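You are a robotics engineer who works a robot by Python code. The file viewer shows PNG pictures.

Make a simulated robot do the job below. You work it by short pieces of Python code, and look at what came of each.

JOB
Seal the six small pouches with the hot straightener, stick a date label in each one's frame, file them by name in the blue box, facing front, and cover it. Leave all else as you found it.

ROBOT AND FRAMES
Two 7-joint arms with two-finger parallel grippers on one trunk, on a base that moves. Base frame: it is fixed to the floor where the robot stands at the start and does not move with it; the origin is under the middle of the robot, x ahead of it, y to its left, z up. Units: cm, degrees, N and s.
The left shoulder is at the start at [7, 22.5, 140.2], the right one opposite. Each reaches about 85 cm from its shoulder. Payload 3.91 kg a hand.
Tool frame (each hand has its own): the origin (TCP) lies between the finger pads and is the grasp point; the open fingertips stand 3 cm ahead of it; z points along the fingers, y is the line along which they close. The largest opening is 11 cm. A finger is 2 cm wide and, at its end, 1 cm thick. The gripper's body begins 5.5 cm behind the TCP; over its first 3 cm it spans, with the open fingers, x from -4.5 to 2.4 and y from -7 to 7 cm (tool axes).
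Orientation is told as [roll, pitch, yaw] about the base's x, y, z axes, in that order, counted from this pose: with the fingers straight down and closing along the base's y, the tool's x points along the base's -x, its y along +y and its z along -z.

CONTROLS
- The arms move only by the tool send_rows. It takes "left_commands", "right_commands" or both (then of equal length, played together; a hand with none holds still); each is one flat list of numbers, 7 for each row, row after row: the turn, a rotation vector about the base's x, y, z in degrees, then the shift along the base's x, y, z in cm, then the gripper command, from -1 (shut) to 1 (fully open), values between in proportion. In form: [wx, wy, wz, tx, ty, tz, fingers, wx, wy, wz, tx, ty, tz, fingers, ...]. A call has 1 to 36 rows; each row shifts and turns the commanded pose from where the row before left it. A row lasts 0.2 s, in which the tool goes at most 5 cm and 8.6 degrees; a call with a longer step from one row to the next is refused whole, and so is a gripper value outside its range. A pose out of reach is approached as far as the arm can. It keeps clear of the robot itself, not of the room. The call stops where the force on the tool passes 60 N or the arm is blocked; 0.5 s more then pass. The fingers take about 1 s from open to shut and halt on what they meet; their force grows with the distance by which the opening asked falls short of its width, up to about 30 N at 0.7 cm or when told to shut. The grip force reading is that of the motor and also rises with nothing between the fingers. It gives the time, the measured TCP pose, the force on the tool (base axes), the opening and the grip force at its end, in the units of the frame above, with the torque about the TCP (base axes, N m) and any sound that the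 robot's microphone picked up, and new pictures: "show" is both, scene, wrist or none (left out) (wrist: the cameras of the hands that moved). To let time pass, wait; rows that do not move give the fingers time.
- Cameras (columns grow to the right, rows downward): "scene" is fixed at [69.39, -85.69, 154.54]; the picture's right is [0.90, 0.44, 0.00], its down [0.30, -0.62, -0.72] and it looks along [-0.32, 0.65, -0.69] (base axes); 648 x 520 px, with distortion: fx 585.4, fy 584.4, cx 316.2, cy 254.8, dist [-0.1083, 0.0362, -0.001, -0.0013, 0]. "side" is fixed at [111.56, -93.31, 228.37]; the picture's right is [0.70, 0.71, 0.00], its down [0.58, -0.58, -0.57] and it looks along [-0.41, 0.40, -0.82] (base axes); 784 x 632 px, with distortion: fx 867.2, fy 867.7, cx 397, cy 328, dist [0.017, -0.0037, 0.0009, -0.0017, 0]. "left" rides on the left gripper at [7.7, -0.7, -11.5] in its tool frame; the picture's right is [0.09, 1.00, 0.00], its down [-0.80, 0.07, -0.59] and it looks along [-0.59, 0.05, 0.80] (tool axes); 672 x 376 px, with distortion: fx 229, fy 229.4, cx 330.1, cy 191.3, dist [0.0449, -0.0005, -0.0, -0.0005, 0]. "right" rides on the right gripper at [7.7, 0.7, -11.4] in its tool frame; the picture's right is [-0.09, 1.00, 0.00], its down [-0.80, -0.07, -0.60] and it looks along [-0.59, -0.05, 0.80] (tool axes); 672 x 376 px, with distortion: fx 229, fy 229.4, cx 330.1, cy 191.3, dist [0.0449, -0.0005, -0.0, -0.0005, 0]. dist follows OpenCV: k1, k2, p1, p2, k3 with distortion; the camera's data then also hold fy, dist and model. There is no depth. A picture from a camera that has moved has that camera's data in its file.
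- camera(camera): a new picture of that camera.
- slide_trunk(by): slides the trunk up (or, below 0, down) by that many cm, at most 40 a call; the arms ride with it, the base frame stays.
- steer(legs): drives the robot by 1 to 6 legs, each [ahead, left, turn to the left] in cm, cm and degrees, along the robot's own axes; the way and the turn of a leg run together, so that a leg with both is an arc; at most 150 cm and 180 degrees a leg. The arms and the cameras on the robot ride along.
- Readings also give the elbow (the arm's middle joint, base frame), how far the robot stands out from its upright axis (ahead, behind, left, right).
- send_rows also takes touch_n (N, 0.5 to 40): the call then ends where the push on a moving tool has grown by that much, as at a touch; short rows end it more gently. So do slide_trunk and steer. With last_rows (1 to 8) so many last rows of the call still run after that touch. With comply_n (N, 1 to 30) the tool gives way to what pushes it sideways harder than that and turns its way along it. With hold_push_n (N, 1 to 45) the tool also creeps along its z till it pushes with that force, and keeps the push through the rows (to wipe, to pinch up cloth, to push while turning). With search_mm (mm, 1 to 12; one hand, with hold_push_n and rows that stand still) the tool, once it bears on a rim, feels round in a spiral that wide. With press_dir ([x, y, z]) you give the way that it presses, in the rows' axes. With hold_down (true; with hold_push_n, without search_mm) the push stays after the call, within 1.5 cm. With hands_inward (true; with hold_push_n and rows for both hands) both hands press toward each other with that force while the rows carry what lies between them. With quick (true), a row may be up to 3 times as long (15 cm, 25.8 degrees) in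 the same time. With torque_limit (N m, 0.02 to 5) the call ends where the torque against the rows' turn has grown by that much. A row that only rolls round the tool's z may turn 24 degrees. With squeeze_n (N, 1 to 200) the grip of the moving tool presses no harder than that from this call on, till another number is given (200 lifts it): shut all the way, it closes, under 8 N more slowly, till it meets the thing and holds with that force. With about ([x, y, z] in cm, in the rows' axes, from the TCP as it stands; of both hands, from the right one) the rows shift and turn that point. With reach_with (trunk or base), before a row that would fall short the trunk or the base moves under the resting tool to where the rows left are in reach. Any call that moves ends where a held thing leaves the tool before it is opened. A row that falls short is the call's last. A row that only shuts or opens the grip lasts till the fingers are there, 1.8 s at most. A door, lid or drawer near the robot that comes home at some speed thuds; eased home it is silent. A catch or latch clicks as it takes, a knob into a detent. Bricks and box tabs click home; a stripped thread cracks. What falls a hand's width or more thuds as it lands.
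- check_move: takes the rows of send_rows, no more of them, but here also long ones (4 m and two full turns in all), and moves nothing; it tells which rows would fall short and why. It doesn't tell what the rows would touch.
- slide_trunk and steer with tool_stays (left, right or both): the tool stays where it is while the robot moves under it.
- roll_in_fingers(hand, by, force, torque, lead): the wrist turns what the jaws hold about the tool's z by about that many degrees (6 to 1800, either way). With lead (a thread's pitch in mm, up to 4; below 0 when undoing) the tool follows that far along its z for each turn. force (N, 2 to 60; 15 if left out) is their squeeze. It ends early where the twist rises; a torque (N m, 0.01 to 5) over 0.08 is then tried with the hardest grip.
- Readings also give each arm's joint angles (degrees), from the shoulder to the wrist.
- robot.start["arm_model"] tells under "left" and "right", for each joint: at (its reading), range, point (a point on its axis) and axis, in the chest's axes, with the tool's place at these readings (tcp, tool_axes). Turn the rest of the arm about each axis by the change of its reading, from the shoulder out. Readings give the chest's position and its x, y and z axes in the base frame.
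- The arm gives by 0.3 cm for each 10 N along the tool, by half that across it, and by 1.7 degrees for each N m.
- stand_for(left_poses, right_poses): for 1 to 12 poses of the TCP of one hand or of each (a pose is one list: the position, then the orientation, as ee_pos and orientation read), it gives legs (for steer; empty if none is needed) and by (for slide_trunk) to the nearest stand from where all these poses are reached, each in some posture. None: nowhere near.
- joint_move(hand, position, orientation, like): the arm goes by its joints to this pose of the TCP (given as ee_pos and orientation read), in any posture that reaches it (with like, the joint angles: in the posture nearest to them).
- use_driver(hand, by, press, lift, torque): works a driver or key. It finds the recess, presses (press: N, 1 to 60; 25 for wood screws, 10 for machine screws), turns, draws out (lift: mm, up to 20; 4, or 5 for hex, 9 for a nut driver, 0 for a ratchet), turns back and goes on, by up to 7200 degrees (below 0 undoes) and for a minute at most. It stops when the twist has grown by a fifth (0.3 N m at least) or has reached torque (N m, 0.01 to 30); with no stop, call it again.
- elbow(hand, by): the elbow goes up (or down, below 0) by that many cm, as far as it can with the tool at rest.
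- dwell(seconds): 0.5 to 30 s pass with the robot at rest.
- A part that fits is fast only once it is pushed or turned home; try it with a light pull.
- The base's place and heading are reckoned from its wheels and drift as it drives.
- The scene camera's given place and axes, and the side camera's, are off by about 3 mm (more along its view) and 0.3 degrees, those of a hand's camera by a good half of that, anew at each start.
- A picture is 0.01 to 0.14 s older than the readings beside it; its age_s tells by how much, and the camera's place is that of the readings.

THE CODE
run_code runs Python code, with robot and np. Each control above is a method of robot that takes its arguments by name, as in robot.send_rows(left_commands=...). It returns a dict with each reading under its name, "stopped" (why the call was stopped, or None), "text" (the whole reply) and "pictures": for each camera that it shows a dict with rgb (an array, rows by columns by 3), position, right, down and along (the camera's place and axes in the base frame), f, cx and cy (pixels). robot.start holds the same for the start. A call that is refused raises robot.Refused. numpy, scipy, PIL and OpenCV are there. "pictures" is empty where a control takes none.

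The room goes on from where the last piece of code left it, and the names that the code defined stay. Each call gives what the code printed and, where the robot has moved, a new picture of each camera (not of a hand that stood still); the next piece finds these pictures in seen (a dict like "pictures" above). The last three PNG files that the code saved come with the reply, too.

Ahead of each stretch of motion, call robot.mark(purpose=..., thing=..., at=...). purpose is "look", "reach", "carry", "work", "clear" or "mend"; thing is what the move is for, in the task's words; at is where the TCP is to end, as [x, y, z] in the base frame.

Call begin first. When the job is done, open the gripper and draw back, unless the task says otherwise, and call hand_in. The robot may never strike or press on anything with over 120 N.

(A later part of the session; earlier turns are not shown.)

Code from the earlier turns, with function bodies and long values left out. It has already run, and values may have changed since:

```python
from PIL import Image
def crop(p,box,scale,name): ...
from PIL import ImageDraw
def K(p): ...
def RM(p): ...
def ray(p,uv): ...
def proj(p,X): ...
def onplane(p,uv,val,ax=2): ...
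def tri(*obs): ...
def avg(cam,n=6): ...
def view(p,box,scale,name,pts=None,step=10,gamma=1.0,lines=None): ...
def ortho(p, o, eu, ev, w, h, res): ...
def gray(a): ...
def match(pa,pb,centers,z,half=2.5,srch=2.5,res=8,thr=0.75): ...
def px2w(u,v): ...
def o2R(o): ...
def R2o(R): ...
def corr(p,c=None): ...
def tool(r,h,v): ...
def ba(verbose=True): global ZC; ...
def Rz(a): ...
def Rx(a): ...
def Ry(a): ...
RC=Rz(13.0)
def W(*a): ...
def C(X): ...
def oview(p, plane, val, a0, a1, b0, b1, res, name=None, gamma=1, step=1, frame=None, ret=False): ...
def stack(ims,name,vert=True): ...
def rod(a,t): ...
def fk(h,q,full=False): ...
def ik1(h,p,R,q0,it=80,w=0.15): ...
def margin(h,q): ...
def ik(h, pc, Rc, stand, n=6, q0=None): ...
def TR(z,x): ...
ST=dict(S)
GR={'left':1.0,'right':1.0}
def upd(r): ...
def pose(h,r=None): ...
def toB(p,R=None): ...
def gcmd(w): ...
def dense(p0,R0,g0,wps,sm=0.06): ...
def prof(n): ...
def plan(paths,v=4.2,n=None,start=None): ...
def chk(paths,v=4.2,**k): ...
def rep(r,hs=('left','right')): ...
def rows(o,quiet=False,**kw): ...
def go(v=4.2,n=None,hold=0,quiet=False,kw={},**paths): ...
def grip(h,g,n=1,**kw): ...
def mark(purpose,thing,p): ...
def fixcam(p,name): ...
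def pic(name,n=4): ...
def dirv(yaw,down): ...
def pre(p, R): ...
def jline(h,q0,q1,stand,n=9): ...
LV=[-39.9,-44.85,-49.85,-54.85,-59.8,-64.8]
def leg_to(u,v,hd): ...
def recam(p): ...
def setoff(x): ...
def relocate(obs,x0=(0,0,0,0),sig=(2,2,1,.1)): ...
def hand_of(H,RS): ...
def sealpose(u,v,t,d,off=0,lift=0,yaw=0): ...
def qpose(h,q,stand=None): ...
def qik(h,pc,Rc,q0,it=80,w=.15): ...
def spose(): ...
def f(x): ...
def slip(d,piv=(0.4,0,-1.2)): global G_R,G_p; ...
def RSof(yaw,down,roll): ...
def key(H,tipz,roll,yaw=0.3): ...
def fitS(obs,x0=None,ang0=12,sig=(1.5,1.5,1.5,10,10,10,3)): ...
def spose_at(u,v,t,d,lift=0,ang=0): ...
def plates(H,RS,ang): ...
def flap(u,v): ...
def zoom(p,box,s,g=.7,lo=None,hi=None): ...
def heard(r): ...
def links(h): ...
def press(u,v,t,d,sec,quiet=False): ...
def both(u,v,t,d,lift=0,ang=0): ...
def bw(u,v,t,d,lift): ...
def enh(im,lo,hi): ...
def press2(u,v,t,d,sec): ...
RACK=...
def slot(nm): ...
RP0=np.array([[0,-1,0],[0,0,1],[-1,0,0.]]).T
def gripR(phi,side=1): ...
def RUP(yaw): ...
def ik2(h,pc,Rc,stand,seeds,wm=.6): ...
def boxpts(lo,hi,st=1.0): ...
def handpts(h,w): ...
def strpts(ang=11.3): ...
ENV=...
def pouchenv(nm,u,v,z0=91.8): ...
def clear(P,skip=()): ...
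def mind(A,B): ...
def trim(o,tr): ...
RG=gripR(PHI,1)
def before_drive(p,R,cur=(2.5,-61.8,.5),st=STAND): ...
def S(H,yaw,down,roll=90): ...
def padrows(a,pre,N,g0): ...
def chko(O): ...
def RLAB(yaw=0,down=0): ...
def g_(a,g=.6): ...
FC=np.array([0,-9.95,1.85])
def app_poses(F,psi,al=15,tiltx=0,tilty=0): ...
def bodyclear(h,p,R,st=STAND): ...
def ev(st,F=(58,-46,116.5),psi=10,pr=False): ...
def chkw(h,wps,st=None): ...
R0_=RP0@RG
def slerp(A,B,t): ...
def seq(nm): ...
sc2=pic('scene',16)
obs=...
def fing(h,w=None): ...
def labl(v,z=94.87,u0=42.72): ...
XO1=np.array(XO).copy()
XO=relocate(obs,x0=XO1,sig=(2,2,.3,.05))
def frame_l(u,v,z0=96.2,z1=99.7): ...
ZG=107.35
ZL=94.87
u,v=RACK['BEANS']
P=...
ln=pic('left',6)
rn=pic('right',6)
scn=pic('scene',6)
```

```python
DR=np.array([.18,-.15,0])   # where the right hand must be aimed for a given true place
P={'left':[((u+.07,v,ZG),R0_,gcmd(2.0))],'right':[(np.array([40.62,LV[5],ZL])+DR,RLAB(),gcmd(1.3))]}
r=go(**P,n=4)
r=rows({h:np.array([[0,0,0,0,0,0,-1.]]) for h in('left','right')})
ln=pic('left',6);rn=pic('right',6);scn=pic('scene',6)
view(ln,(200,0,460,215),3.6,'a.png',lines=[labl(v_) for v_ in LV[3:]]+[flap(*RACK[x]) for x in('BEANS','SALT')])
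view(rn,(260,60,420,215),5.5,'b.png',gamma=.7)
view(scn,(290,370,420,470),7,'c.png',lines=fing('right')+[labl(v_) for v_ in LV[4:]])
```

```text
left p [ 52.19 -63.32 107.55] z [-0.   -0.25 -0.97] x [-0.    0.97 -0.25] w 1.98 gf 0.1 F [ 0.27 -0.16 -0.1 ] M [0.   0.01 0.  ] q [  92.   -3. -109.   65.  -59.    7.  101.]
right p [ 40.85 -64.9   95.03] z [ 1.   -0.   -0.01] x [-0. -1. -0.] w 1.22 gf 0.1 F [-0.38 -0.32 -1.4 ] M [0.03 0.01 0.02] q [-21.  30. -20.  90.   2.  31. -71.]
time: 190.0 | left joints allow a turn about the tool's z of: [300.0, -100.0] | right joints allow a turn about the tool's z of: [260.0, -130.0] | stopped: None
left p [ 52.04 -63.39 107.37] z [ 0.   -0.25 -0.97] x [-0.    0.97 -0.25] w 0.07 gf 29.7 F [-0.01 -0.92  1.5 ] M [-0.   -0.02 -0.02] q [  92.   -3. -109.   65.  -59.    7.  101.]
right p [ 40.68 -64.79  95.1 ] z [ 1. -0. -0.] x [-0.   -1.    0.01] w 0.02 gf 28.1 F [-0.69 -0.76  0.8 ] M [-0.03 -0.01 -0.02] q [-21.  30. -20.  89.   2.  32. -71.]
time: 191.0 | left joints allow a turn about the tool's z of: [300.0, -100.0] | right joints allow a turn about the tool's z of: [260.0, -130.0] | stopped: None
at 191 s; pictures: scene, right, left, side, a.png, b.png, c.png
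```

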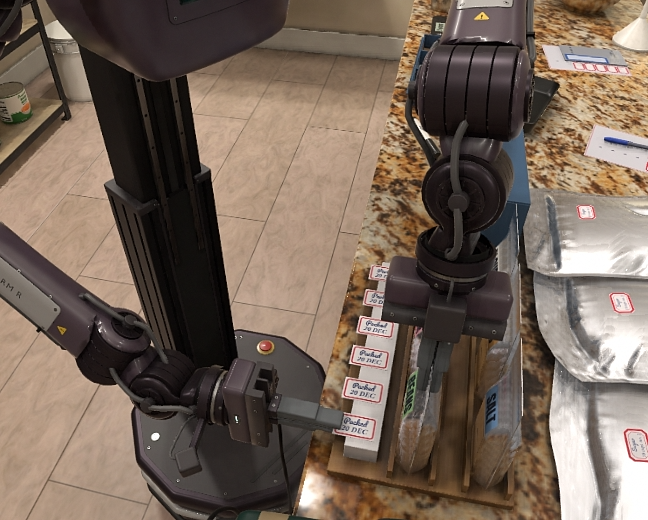

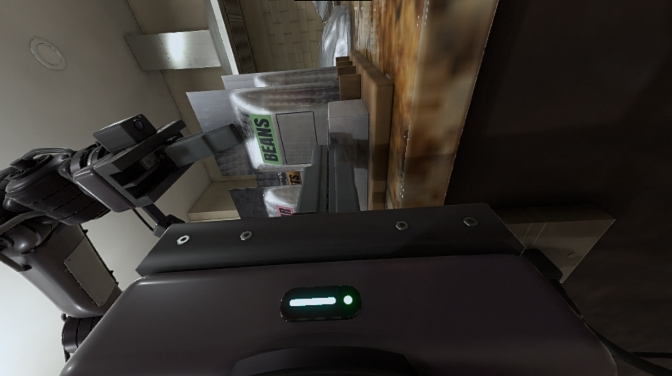

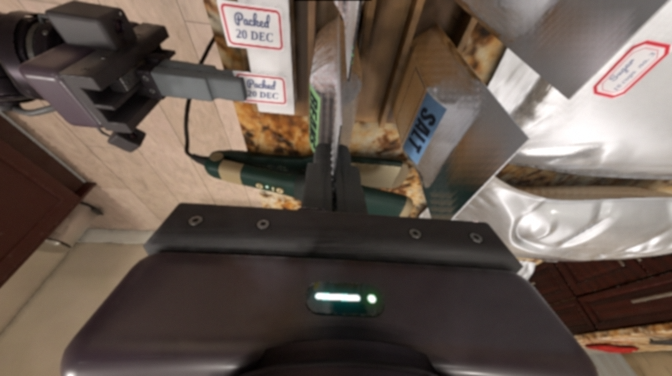

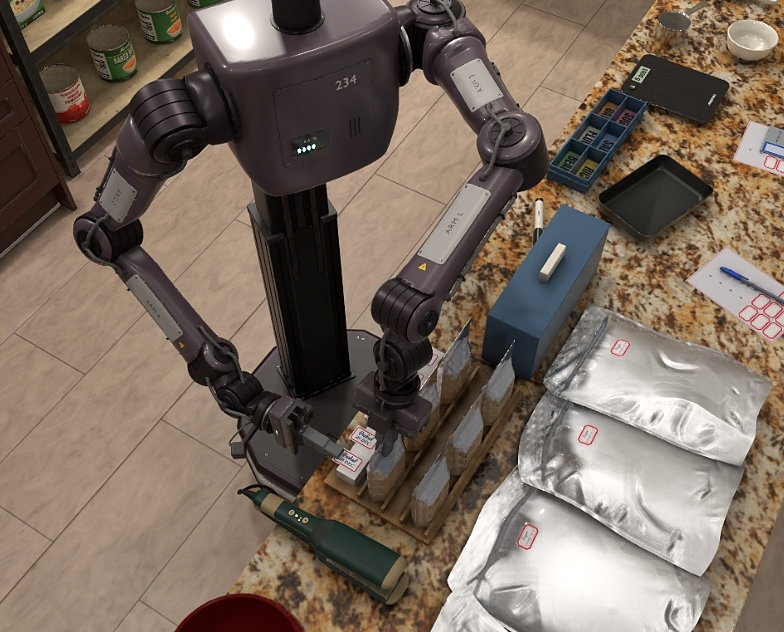

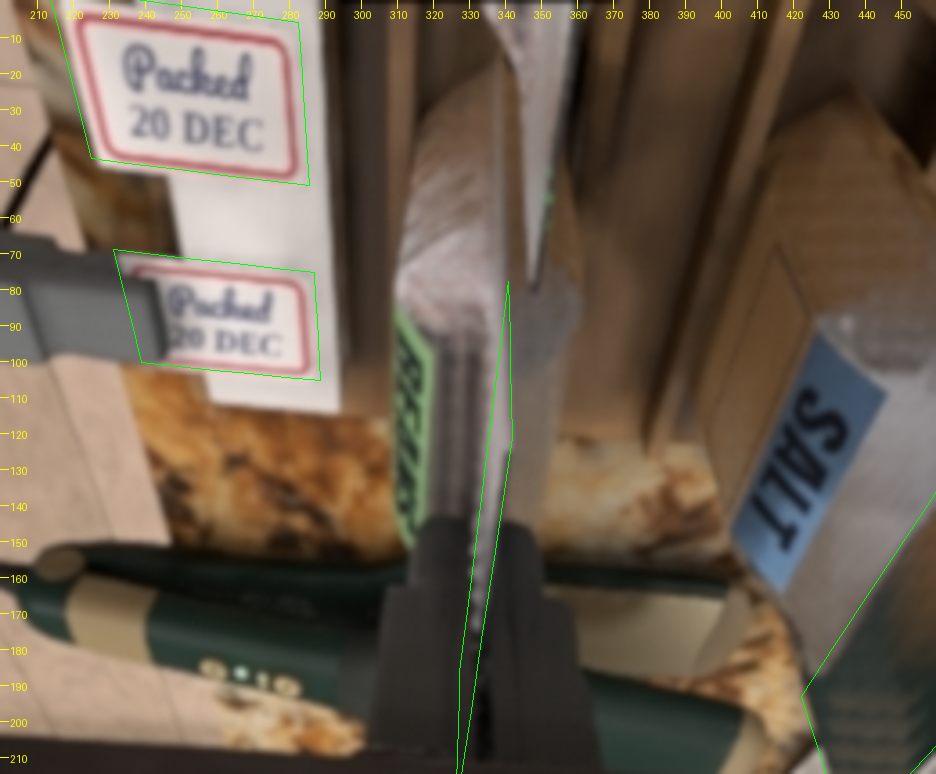

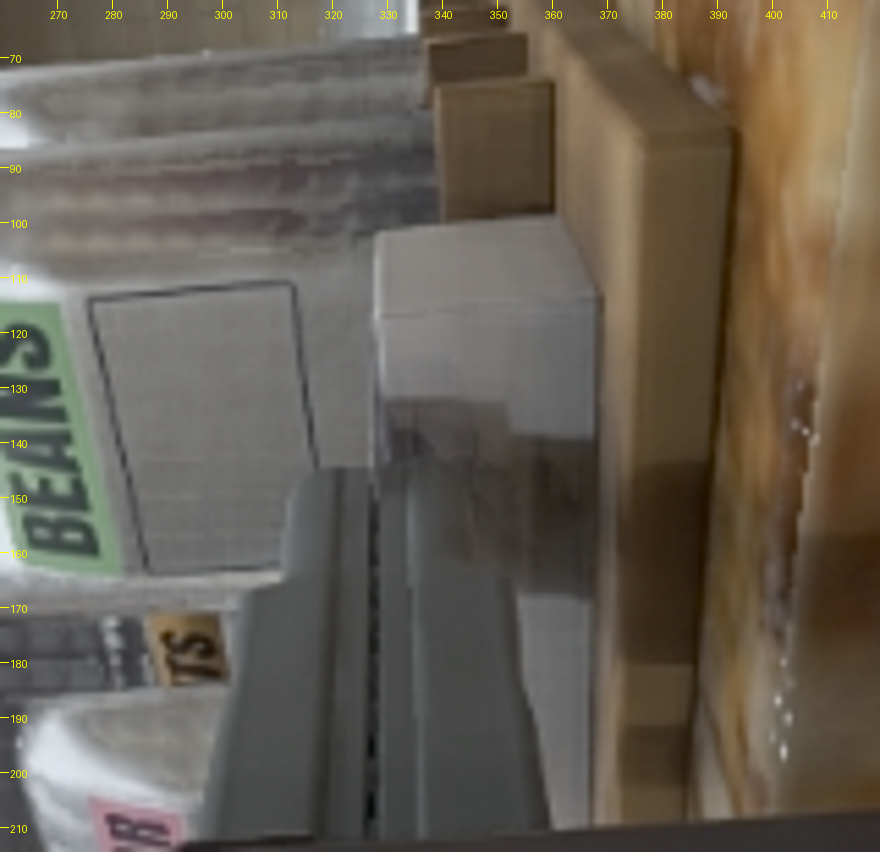

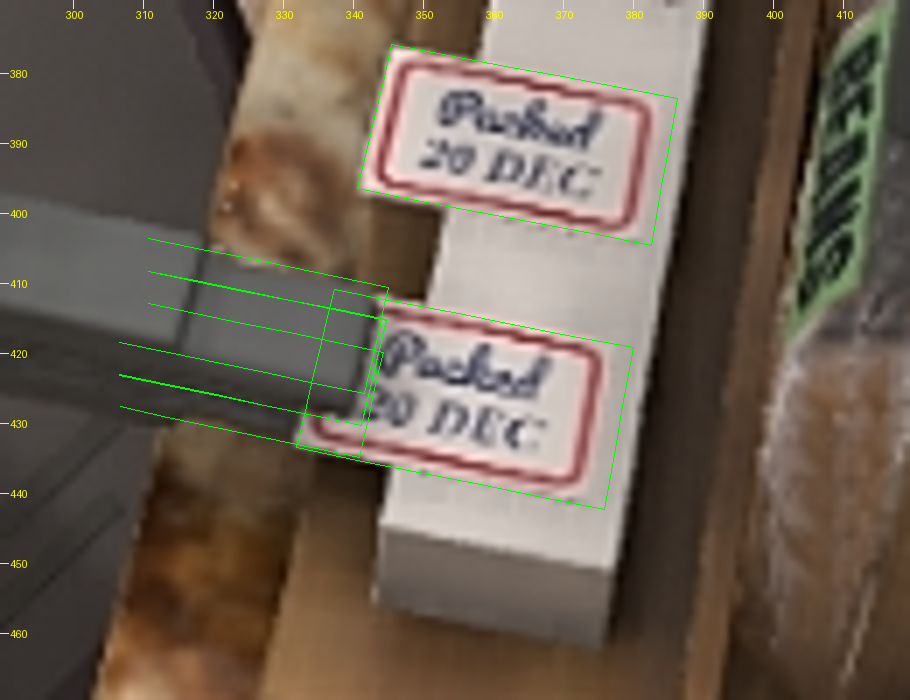

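```python
def pouchpts():
    return np.r_[boxpts((-2.9,-16.1,-1.85),(2.9,-7.5,1.85)),boxpts((-4.6,-16.1,-.6),(4.6,-4,.6)),boxpts((-4.6,-4,-.07),(4.6,0,.07))]
PP_=pouchpts();LBP=boxpts((-1.5,-.02,2.05),(1.5,.02,7.05),.5)
def set_grasp(nm):
    global PG_p,PG_R
    p,R=pose('left');O_=np.array([p[0],RACK[nm][1],107.9]);PG_R=RG.copy();PG_p=RP0.T@(p-O_)
def ppose(p=None,R=None):
    if p is None: p,R=pose('left')
    Rp=R@PG_R.T;return p-Rp@PG_p,Rp
def lhand(O_,Rp): return O_+Rp@PG_p,Rp@PG_R
set_grasp('BEANS');print(PG_p)
def rmenv(nm):
    for s in('','_w','_f'): ENV.pop(nm+s,None)
rmenv('BEANS')
FA=np.array([56.5,-50,116.5]);PSI=12;AL=15
RPA=Rz(PSI);OA=FA-RPA@FC
def rhand(Op,Rp,al=AL,dx=0,dy=0,dn=0,L=7.05,yaw=0):
    a=np.radians(al);R=Rp@Rz(yaw)@RLAB(0,al);tip=Op+Rp@(FC+[2.5+dx,dy,dn]);return tip-L*R[:,2],R
def sim(O,tr,held=True,label=True,skip=()):
    N=len(next(iter(O.values())))
    for i in range(N+1):
        s='';cl={}
        for h in('left','right'):
            if h in tr: j=min(i,len(tr[h][0])-1);p,R=tr[h][0][j],tr[h][1][j];w=(O[h][max(i-1,0),6]+1)*5.5
            else: p,R=pose(h);w=ST[h+'_grip_width']
            Pn=handpts(h,w)@R.T+p
            if h=='left' and held: Op,Rp=ppose(p,R);Q=PP_@Rp.T+Op;s+=' P%s'%(clear(Q,skip),);cl[h]=np.r_[Pn,Q]
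            elif h=='right' and label: cl[h]=np.r_[Pn,LBP@R.T+p]
            else: cl[h]=Pn
            s+=' %s %s %s'%(h[0],p.round(1),clear(Pn if h=='left' else cl[h],skip))
        print(i,s,'LR',mind(cl['left'],cl['right']))
ENV['straightener']=((33,-80.8,90.9),(65,-74.5,100.3))
pl=pose('left')[0];LA=lhand(OA,RPA)
Lw=[(pl+[0,0,3.5],R0_,-1),(pl+[.2,1.5,8],slerp(R0_,LA[1],.17),-1),(np.array([53.2,-52,118.5]),slerp(R0_,LA[1],.6),-1),(LA[0],LA[1],-1)]
pr=pose('right')[0];RA=rhand(OA,RPA,dn=1.2)
Rw=[(pr+[-.4,0,1.5],RLAB(),-1),(pr+[-3,0,5],RLAB(),-1),(np.array([37,-62,110]),RLAB(3,4),-1),(np.array([42,-55,119]),RLAB(9,12),-1),(RA[0],RA[1],-1)]
O,tr=plan({'left':Lw,'right':Rw},4.2)
sim(O,tr);chko(O)
```

```text
[-0.06 -0.53  0.  ]
0  P(-0.2, 'rails') l [ 52.  -63.4 107.4] (5.0, 'SALT_f') r [ 40.7 -64.8  95.1] (0.2, 'ledge') LR 2.5
1  P(0.0, 'rails') l [ 52.  -63.4 108.5] (5.4, 'SUGAR_f') r [ 40.6 -64.8  95.7] (0.7, 'ledge') LR 2.6
2  P(1.9, 'SUGAR') l [ 52.  -63.4 110.8] (6.0, 'SUGAR_f') r [ 40.2 -64.8  96.8] (1.4, 'ledge') LR 3.0
3  P(2.0, 'SUGAR_f') l [ 52.1 -63.2 112.6] (6.4, 'SUGAR_f') r [ 39.1 -64.8  98.2] (3.2, 'ledge') LR 3.4
4  P(2.1, 'SUGAR_f') l [ 52.1 -62.7 114.1] (6.7, 'SUGAR_f') r [ 37.8 -64.8  99.8] (4.9, 'ledge') LR 3.8
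5  P(2.4, 'SUGAR_f') l [ 52.2 -62.1 115.1] (6.8, 'SUGAR_f') r [ 37.5 -64.6 101.8] (6.0, 'straightener') LR 3.3
6  P(2.7, 'SUGAR_f') l [ 52.3 -61.4 115.8] (6.8, 'SUGAR_f') r [ 37.3 -64.2 103.9] (6.3, 'straightener') LR 3.1
7  P(3.1, 'SUGAR_f') l [ 52.4 -60.5 116.4] (6.8, 'SUGAR_f') r [ 37.1 -63.6 105.9] (7.1, 'straightener') LR 2.9
8  P(3.2, 'SUGAR_f') l [ 52.5 -59.3 117. ] (6.8, 'SUGAR_f') r [ 37.  -62.9 107.8] (8.4, 'straightener') LR 2.9
9  P(3.2, 'SUGAR_f') l [ 52.6 -58.1 117.5] (6.9, 'SUGAR_f') r [ 37.  -62.1 109.7] (8.8, 'SUGAR_f') LR 2.9
10  P(3.3, 'SUGAR_f') l [ 52.7 -56.7 117.9] (7.1, 'SUGAR_f') r [ 37.2 -61.2 111.6] (8.8, 'SUGAR_f') LR 2.9
11  P(3.4, 'SUGAR_f') l [ 52.9 -55.3 118.2] (7.5, 'SUGAR_f') r [ 37.6 -60.2 113.4] (8.9, 'SUGAR_f') LR 2.7
12  P(3.6, 'SUGAR_f') l [ 53.  -53.8 118.4] (7.8, 'SUGAR_f') r [ 38.3 -59.1 115. ] (9.2, 'SUGAR_f') LR 2.5
13  P(3.8, 'SUGAR_f') l [ 53.2 -52.4 118.5] (7.7, 'RICE_f') r [ 39.1 -58.  116.5] (9.6, 'SUGAR_f') LR 2.2
14  P(4.1, 'SUGAR_f') l [ 53.3 -51.  118.5] (7.0, 'RICE_f') r [ 40.2 -56.7 117.8] (9.9, 'SUGAR_f') LR 1.9
15  P(4.2, 'SUGAR_f') l [ 53.5 -49.6 118.3] (6.2, 'RICE_f') r [ 41.5 -55.5 118.8] (10.1, 'SUGAR_f') LR 1.4
16  P(4.2, 'SUGAR_f') l [ 53.6 -48.2 117.9] (5.4, 'RICE_f') r [ 43.1 -54.2 119.1] (9.9, 'SUGAR_f') LR 1.0
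17  P(4.3, 'SUGAR_f') l [ 53.8 -46.7 117.5] (4.5, 'RICE_f') r [ 44.9 -53.3 119.3] (9.8, 'SUGAR_f') LR 0.5
18  P(4.4, 'SUGAR_f') l [ 54.  -45.1 116.9] (3.7, 'RICE_f') r [ 46.9 -52.5 119.4] (9.9, 'SUGAR_f') LR 0.3
19  P(4.6, 'SUGAR_f') l [ 54.2 -43.6 116.1] (2.9, 'RICE_f') r [ 48.8 -51.8 119.5] (9.9, 'SUGAR_f') LR 0.4
20  P(5.0, 'SUGAR_f') l [ 54.3 -42.2 115.4] (2.1, 'RICE_f') r [ 50.6 -51.3 119.5] (9.9, 'SUGAR_f') LR 0.7
21  P(5.0, 'OATS_f') l [ 54.4 -41.3 114.9] (1.4, 'RICE_f') r [ 51.7 -51.  119.5] (9.9, 'SUGAR_f') LR 1.1
22  P(4.9, 'OATS_f') l [ 54.5 -40.8 114.6] (1.3, 'RICE_f') r [ 52.3 -50.9 119.5] (9.5, 'SUGAR_f') LR 1.2
every row is in reach
at 191 s; pictures: scene, side
```

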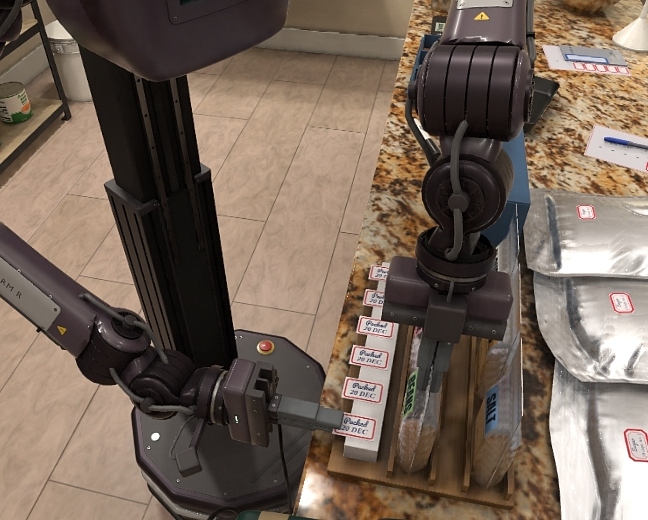

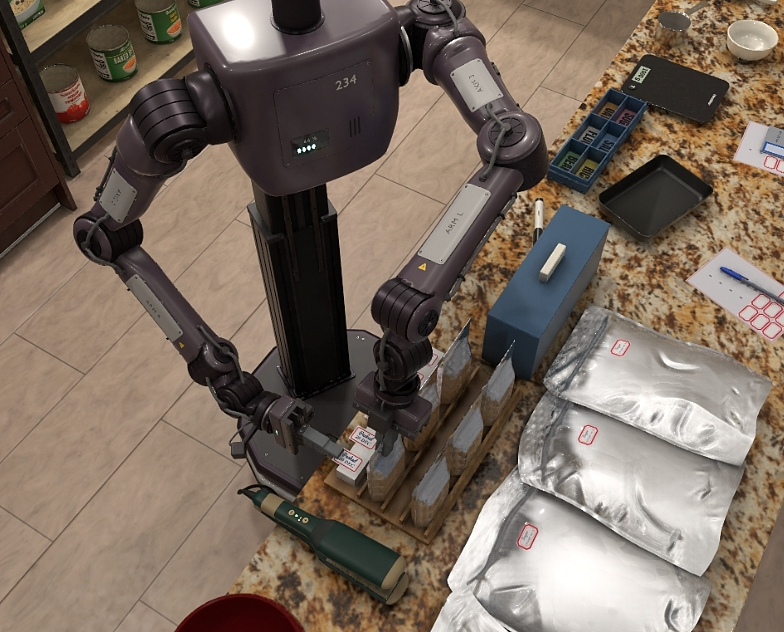

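```python
FA=np.array([56.5,-50,117.7]);OA=FA-RPA@FC;LA=lhand(OA,RPA)
Lw=[(pl+[0,0,3.5],R0_,-1),(pl+[.2,1.5,8],slerp(R0_,LA[1],.17),-1),(np.array([53.2,-52,118.5]),slerp(R0_,LA[1],.6),-1),(LA[0],LA[1],-1)]
RA=rhand(OA,RPA,dn=1.2)
Rw=[(pr+[-.4,0,1.5],RLAB(),-1),(pr+[-3.5,0,5],RLAB(),-1),(np.array([36,-63,111]),RLAB(3,4),-1),(np.array([41,-57,121]),RLAB(9,12),-1),(RA[0]+[-3,-.7,1.6],RA[1],-1),(RA[0],RA[1],-1)]
def duo(Lw,Rw,lagL=0,lagR=0,vL=4.4,vR=4.2,nL=None,nR=None):
    oL,tL=plan({'left':Lw},vL,nL);oR,tR=plan({'right':Rw},vR,nR)
    N=max(len(oL['left'])+lagL,len(oR['right'])+lagR)
    O={'left':padrows(oL['left'],lagL,N,GR['left']),'right':padrows(oR['right'],lagR,N,GR['right'])}
    tr={}
    for h,t,lag in(('left',tL,lagL),('right',tR,lagR)):
        P,R=t[h];ix=np.clip(np.arange(N+1)-lag,0,len(P)-1);tr[h]=(P[ix],R[ix])
    return O,tr
def simmin(O,tr,held=True,label=True,skip=(),i0=0):
    N=len(next(iter(O.values())));out={'P':[],'left':[],'right':[],'LR':[]}
    for i in range(i0,N+1):
        cl={}
        for h in('left','right'):
            if h in tr: p,R=tr[h][0][i],tr[h][1][i];w=(O[h][max(i-1,0),6]+1)*5.5
            else: p,R=pose(h);w=ST[h+'_grip_width']
            Pn=handpts(h,w)@R.T+p
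            if h=='right' and label: Pn=np.r_[Pn,LBP@R.T+p]
            out[h].append(clear(Pn,skip));cl[h]=Pn
            if h=='left' and held: Op,Rp=ppose(p,R);Q=PP_@Rp.T+Op;out['P'].append(clear(Q,skip));cl[h]=np.r_[Pn,Q]
        out['LR'].append(mind(cl['left'],cl['right']))
    for k in('P','left','right'):
        if out[k]: print(k,[x[0] for x in out[k]],min(out[k]))
    print('LR',out['LR'])
O,tr=duo(Lw,Rw,nR=26)
simmin(O,tr);chko(O)
```

```text
P [-0.2, 0.1, 1.9, 2.0, 2.1, 2.5, 2.8, 3.2, 3.2, 3.2, 3.3, 3.5, 3.8, 4.0, 4.2, 4.4, 4.6, 4.9, 5.4, 5.9, 6.1, 6.1, 6.1, 6.1, 6.1, 6.1, 6.1] (-0.2, 'rails')
left [5.0, 5.4, 6.0, 6.5, 6.7, 6.8, 6.8, 6.8, 6.9, 7.0, 7.3, 7.7, 8.0, 7.3, 6.5, 5.7, 5.0, 4.4, 3.7, 3.1, 2.6, 2.4, 2.4, 2.4, 2.4, 2.4, 2.4] (2.4, 'RICE_f')
right [0.2, 0.7, 1.3, 2.9, 4.2, 5.9, 6.7, 7.2, 8.1, 8.9, 10.0, 10.4, 10.6, 10.8, 11.1, 11.6, 12.0, 12.3, 12.3, 12.3, 12.4, 12.5, 12.7, 12.7, 12.0, 11.0, 10.5] (0.2, 'ledge')
LR [2.5, 2.6, 2.9, 3.1, 3.5, 3.4, 3.2, 3.1, 3.1, 3.2, 3.4, 3.7, 3.9, 4.0, 4.2, 4.4, 4.5, 4.6, 4.4, 4.0, 3.5, 2.9, 2.8, 2.8, 2.1, 1.5, 1.2]
every row is in reach
at 191 s; pictures: scene, side
```

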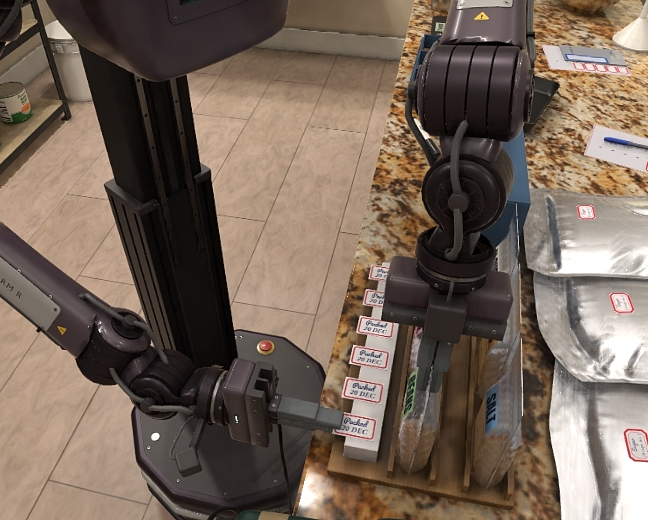

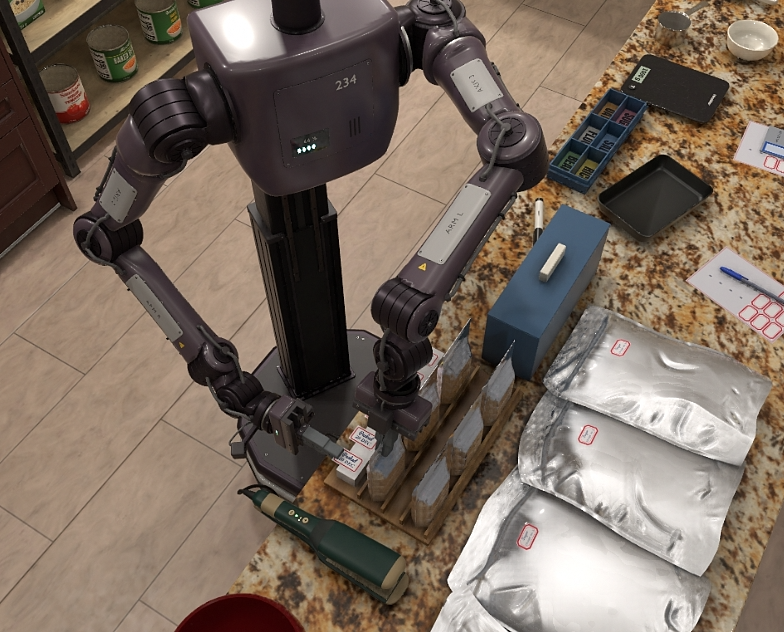

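```python
mark('carry','BEANS pouch, face up, and its date label',LA[0])
r=rows({h:a[:4] for h,a in O.items()})
rn=pic('right',6);scn=pic('scene',6)
view(rn,(260,60,420,215),5.5,'b.png',gamma=.7)
view(scn,(280,300,480,470),5,'c.png')
```

```text
left p [ 52.04 -62.65 114.41] z [-0.06 -0.4  -0.91] x [-0.17  0.91 -0.38] w 0.07 gf 29.8 F [-0.44  0.31 -2.5 ] M [ 0.05 -0.01 -0.04] q [  94.    9. -100.   79.  -58.    5.  111.]
right p [ 37.93 -64.8   99.06] z [1. 0. 0.] x [ 0. -1. -0.] w 0.02 gf 27.7 F [ 0.12  0.07 -1.2 ] M [-0.01  0.01  0.02] q [-30.  35. -16. 100.   4.  29. -68.]
time: 193.0 | left joints allow a turn about the tool's z of: [320.0, -70.0] | right joints allow a turn about the tool's z of: [270.0, -120.0] | stopped: None
at 193 s; pictures: scene, right, left, side, b.png, c.png
```

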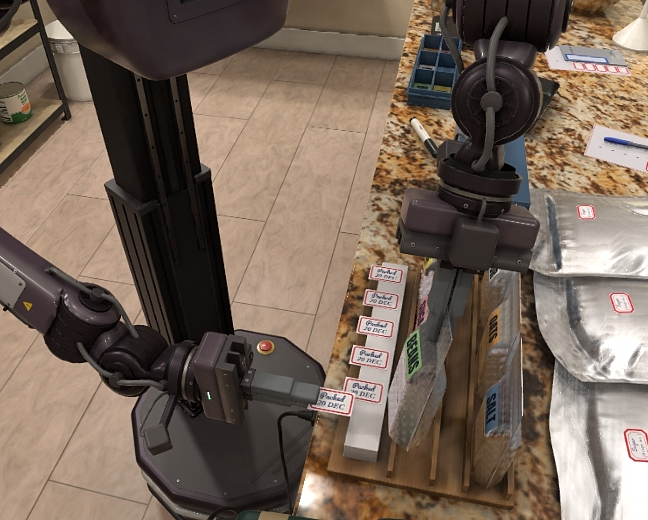

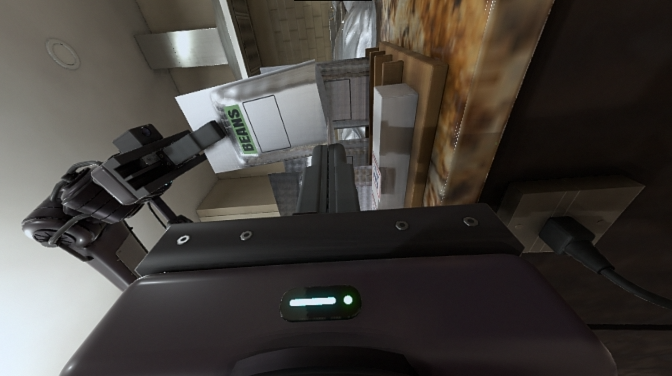

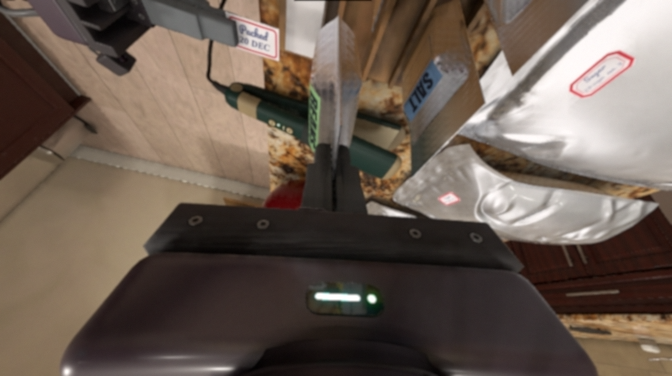

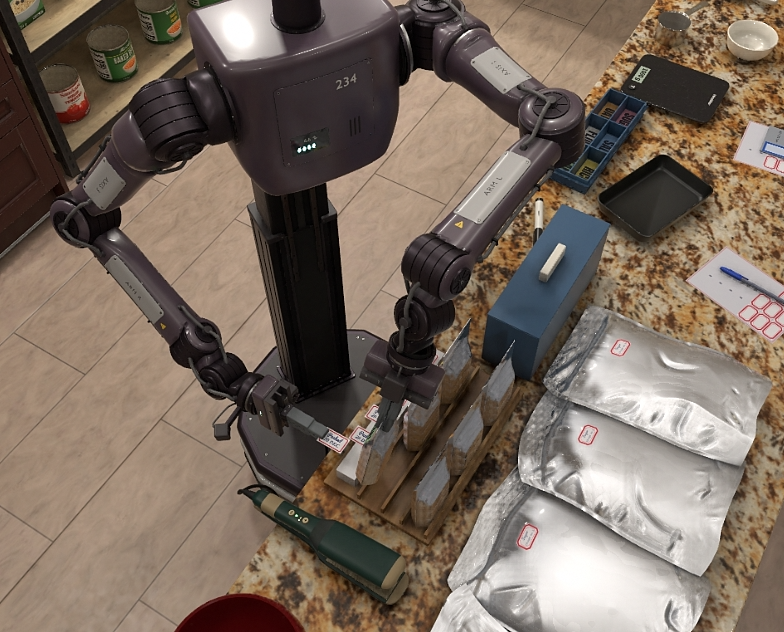

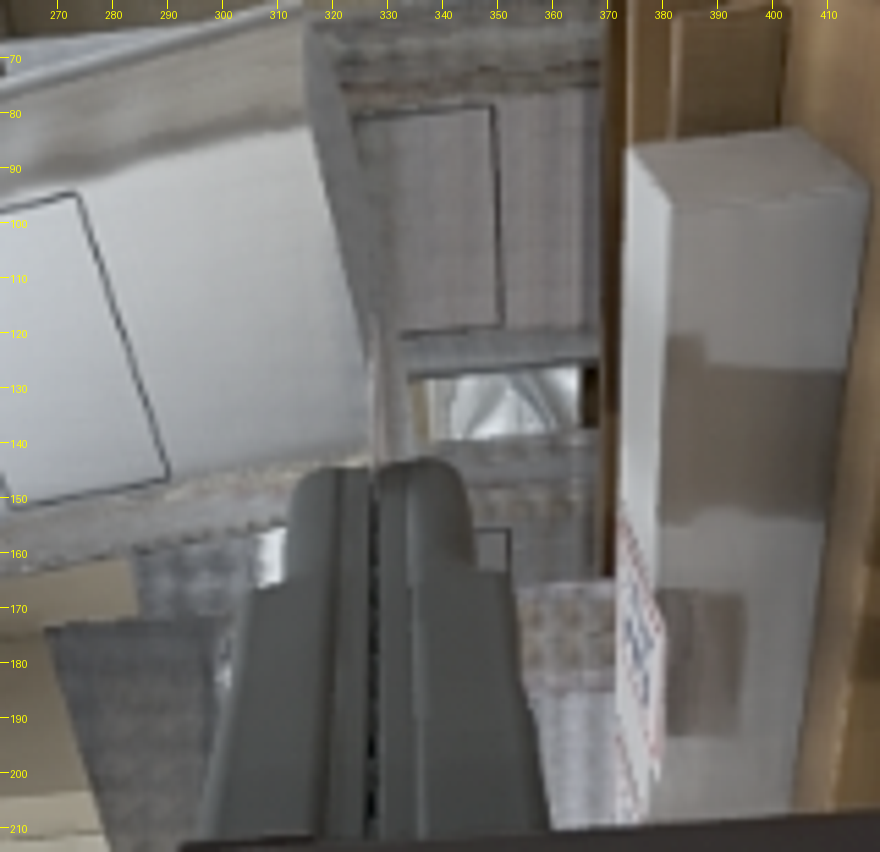

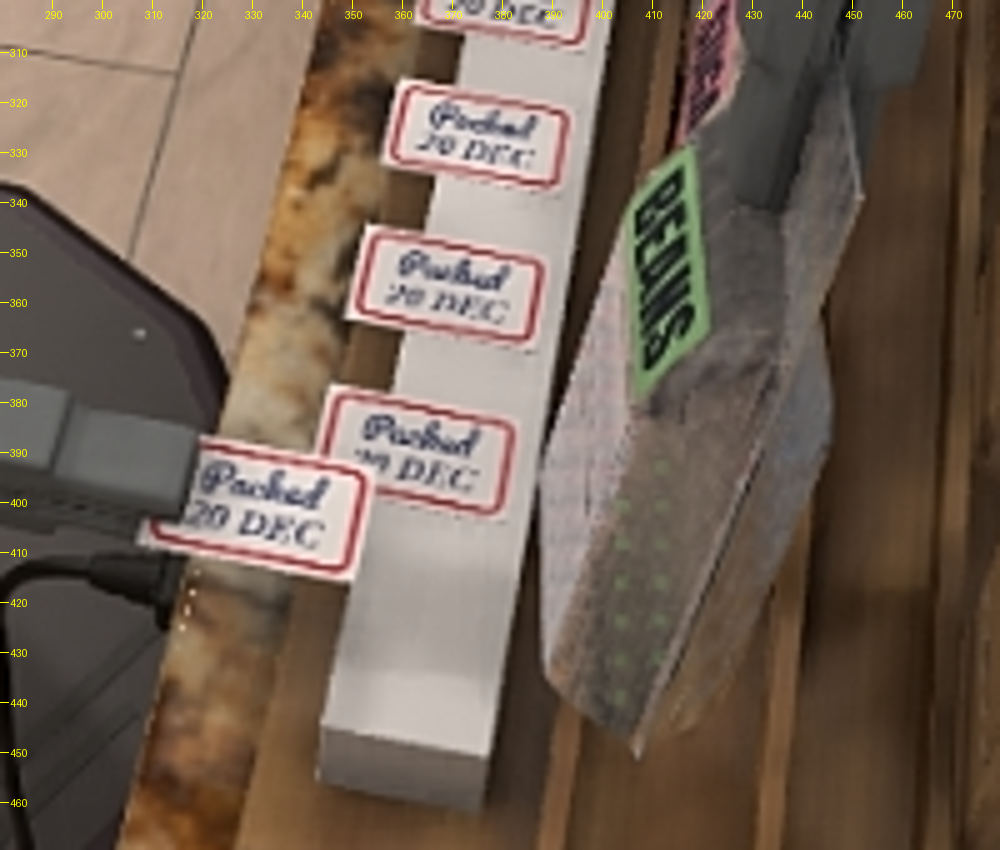

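```python
sc_box=scn
r=rows({h:a[4:] for h,a in O.items()})
rn=pic('right',6);scn=pic('scene',8);sdn=pic('side',8);ln=pic('left',4)
def frame_p(Op,Rp,a=2.6,b=1.75): return [W(Op+Rp@(FC+[x,y,0])) for x,y in[(-a,-b),(a,-b),(a,b),(-a,b),(-a,-b)]]
def label_h(L=7.05,dx=0):
    p,R=pose('right');return [W(p+R@np.array([x+dx,0,z])) for x,z in[(1.5,L-5),(1.5,L),(-1.5,L),(-1.5,L-5),(1.5,L-5)]]
def outline_p(Op,Rp): return [W(Op+Rp@np.array([x,y,0])) for x,y in[(-4.6,0),(4.6,0),(4.6,-16.1),(-4.6,-16.1),(-4.6,0)]]
def around(p,X,hw,hh,scale,name,**k):
    c=proj(p,W(X))[0].round().astype(int);view(p,(c[0]-hw,c[1]-hh,c[0]+hw,c[1]+hh),scale,name,**k)
Op,Rp=ppose();F_=Op+Rp@FC;print(F_)
Ls=[frame_p(Op,Rp),label_h(),outline_p(Op,Rp)]
around(scn,F_,65,55,8,'a.png',lines=Ls);around(sdn,F_,50,50,9,'b.png',lines=Ls)
view(rn,(270,30,440,200),5.5,'c.png',gamma=.8,lines=Ls[:2])
```

```text
left p [ 54.63 -40.87 115.88] z [ 0.45 -0.89 -0.  ] x [-0.89 -0.45  0.  ] w 0.07 gf 30.1 F [ 0.5  0.4 -1.5] M [0.17 0.   0.04] q [ 36.  65. -93. 127.  46.  -8. 132.]
right p [ 52.47 -51.03 120.65] z [ 0.94  0.2  -0.26] x [ 0.21 -0.98 -0.01] w 0.02 gf 27.7 F [-0.64  0.35 -0.7 ] M [ 0.01 -0.02 -0.02] q [  2.  26. -24. 129. -24. -35. -55.]
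time: 198.7 | left joints allow a turn about the tool's z of: [310.0, -40.0] | right joints allow a turn about the tool's z of: [120.0, -140.0] | stopped: None
[ 56.65 -50.07 117.72]
at 199 s; pictures: scene, right, left, side, a.png, b.png, c.png
```

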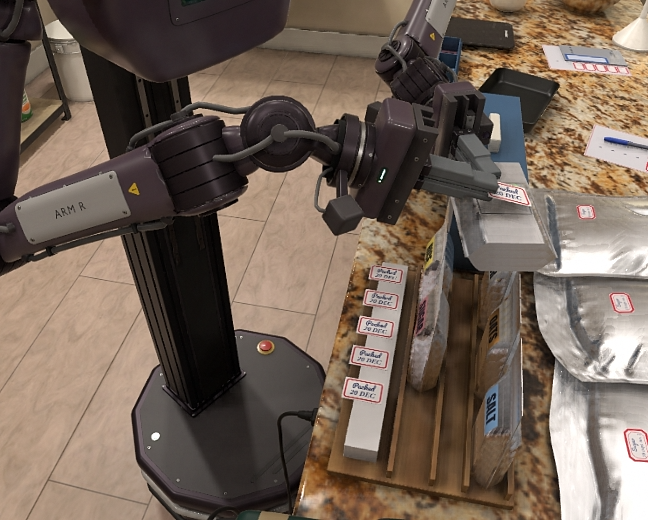

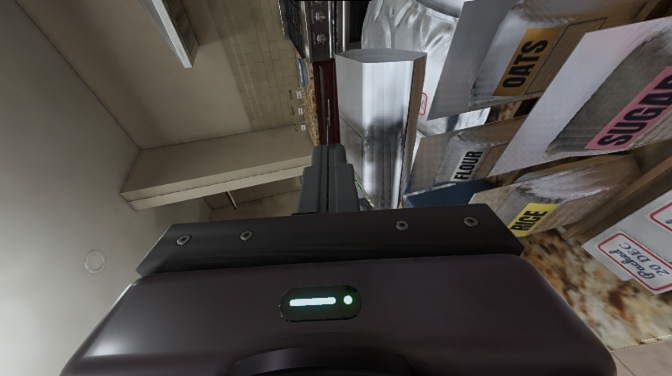

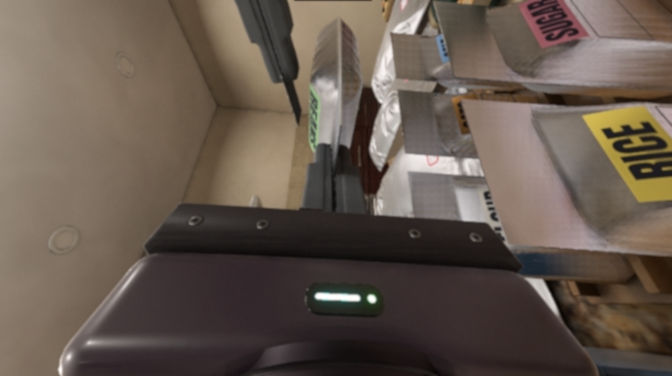

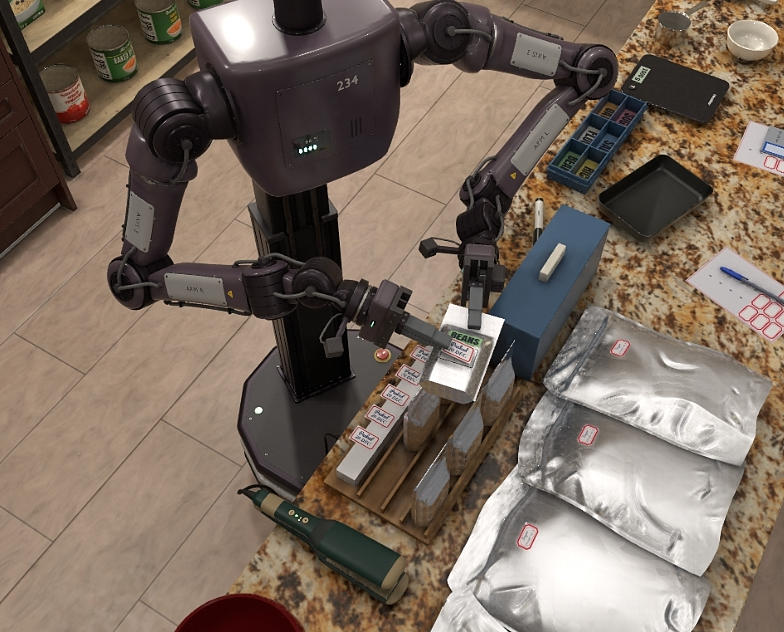

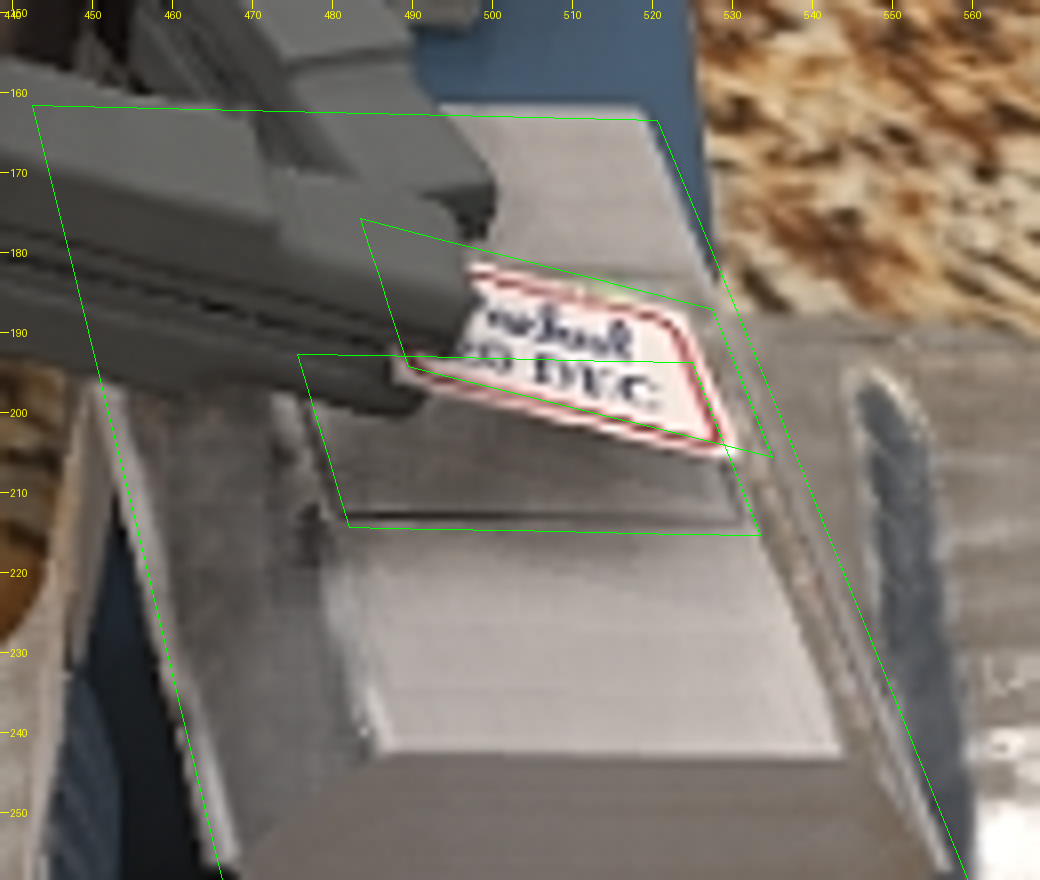

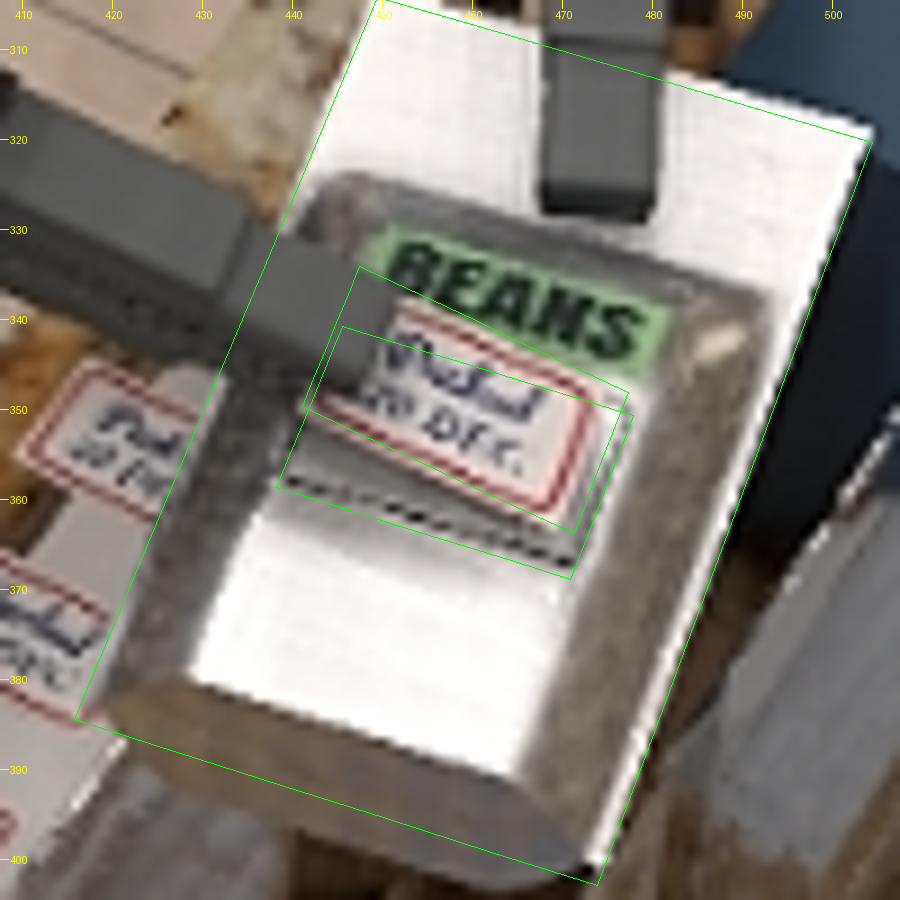

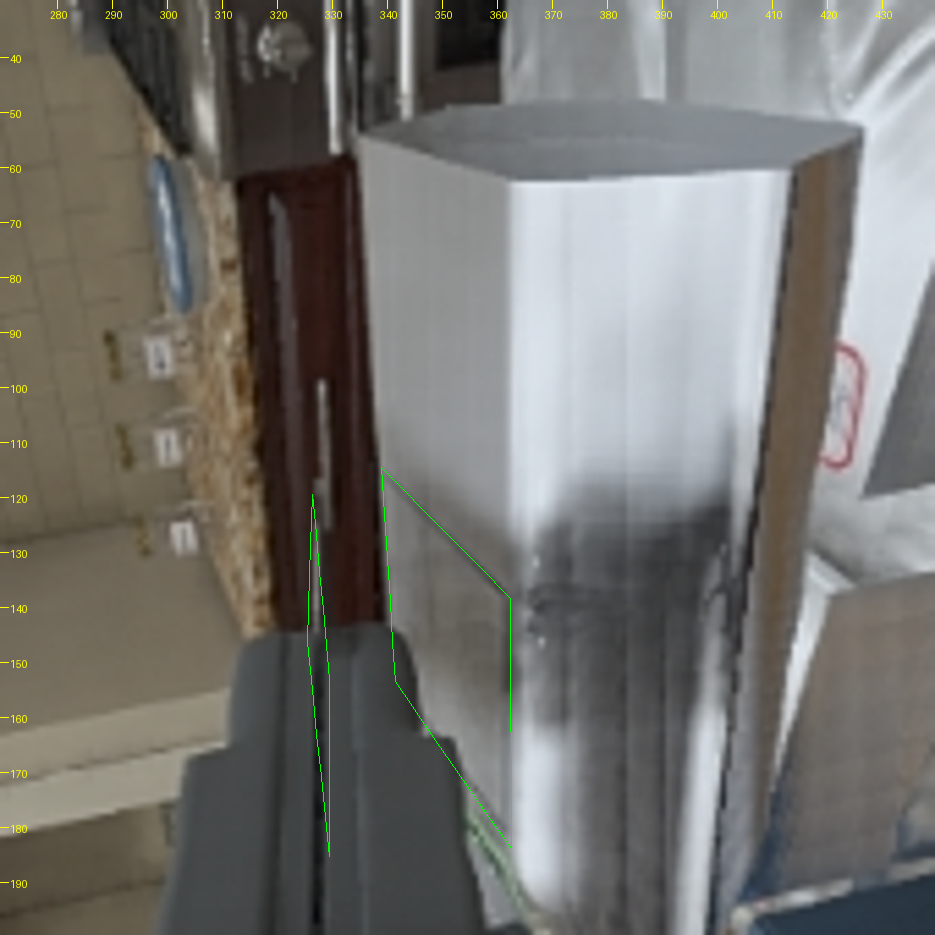

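```python
def rect(p,O_,X,Y,x0,x1,y0,y1,res,gamma=1,tick=.5):
    a=ortho(p,W(O_+x0*X+y1*Y),RC@X,-RC@Y,x1-x0,y1-y0,res)
    if gamma!=1: a=(255*(a/255.)**gamma).astype(np.uint8)
    im=Image.fromarray(a);d=ImageDraw.Draw(im)
    for t in np.arange(np.ceil(x0/tick)*tick,x1,tick):
        d.line([((t-x0)*res,0),((t-x0)*res,7)],fill=(255,255,0))
        if abs(t-round(t))<1e-6: d.text(((t-x0)*res-5,8),'%g'%t,fill=(255,255,0))
    for t in np.arange(np.ceil(y0/tick)*tick,y1,tick):
        d.line([(0,(y1-t)*res),(7,(y1-t)*res)],fill=(255,255,0))
        if abs(t-round(t))<1e-6: d.text((9,(y1-t)*res-5),'%g'%t,fill=(255,255,0))
    return im
def grid(ims,nc,name):
    w,h=ims[0].size;nr=(len(ims)+nc-1)//nc;o=Image.new('RGB',(w*nc,h*nr))
    for i,m in enumerate(ims): o.paste(m,((i%nc)*w,(i//nc)*h))
    o.save(name)
def mk(im,x0,y1,res,a,b,c=(0,255,0),cx=0,cy=0):
    d=ImageDraw.Draw(im)
    for sx in(-1,1):
        for sy in(-1,1):
            X,Y=(cx+sx*a-x0)*res,(y1-cy-sy*b)*res;d.line([(X-sx*12,Y),(X,Y),(X,Y+sy*12)],fill=c)
    return im
p,R=pose('right');Lc=p+R@[0,0,4.55]
ims=[mk(rect(c,F_,Rp[:,0],Rp[:,1],-4,4,-3.5,3.5,64),-4,3.5,64,2.6,1.75) for c in(scn,sdn)]+[mk(rect(c,Lc,R[:,2],-R[:,0],-4,4,-3.5,3.5,64),-4,3.5,64,2.5,1.5) for c in(scn,sdn)]
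grid(ims,2,'a.png')
rect(sc2,np.array([45.22,LV[5],94.87]),np.array([1.,0,0]),np.array([0,1.,0]),-4,4,-3.5,3.5,64).save('b.png')
```

```text
at 199 s; pictures: a.png, b.png
```

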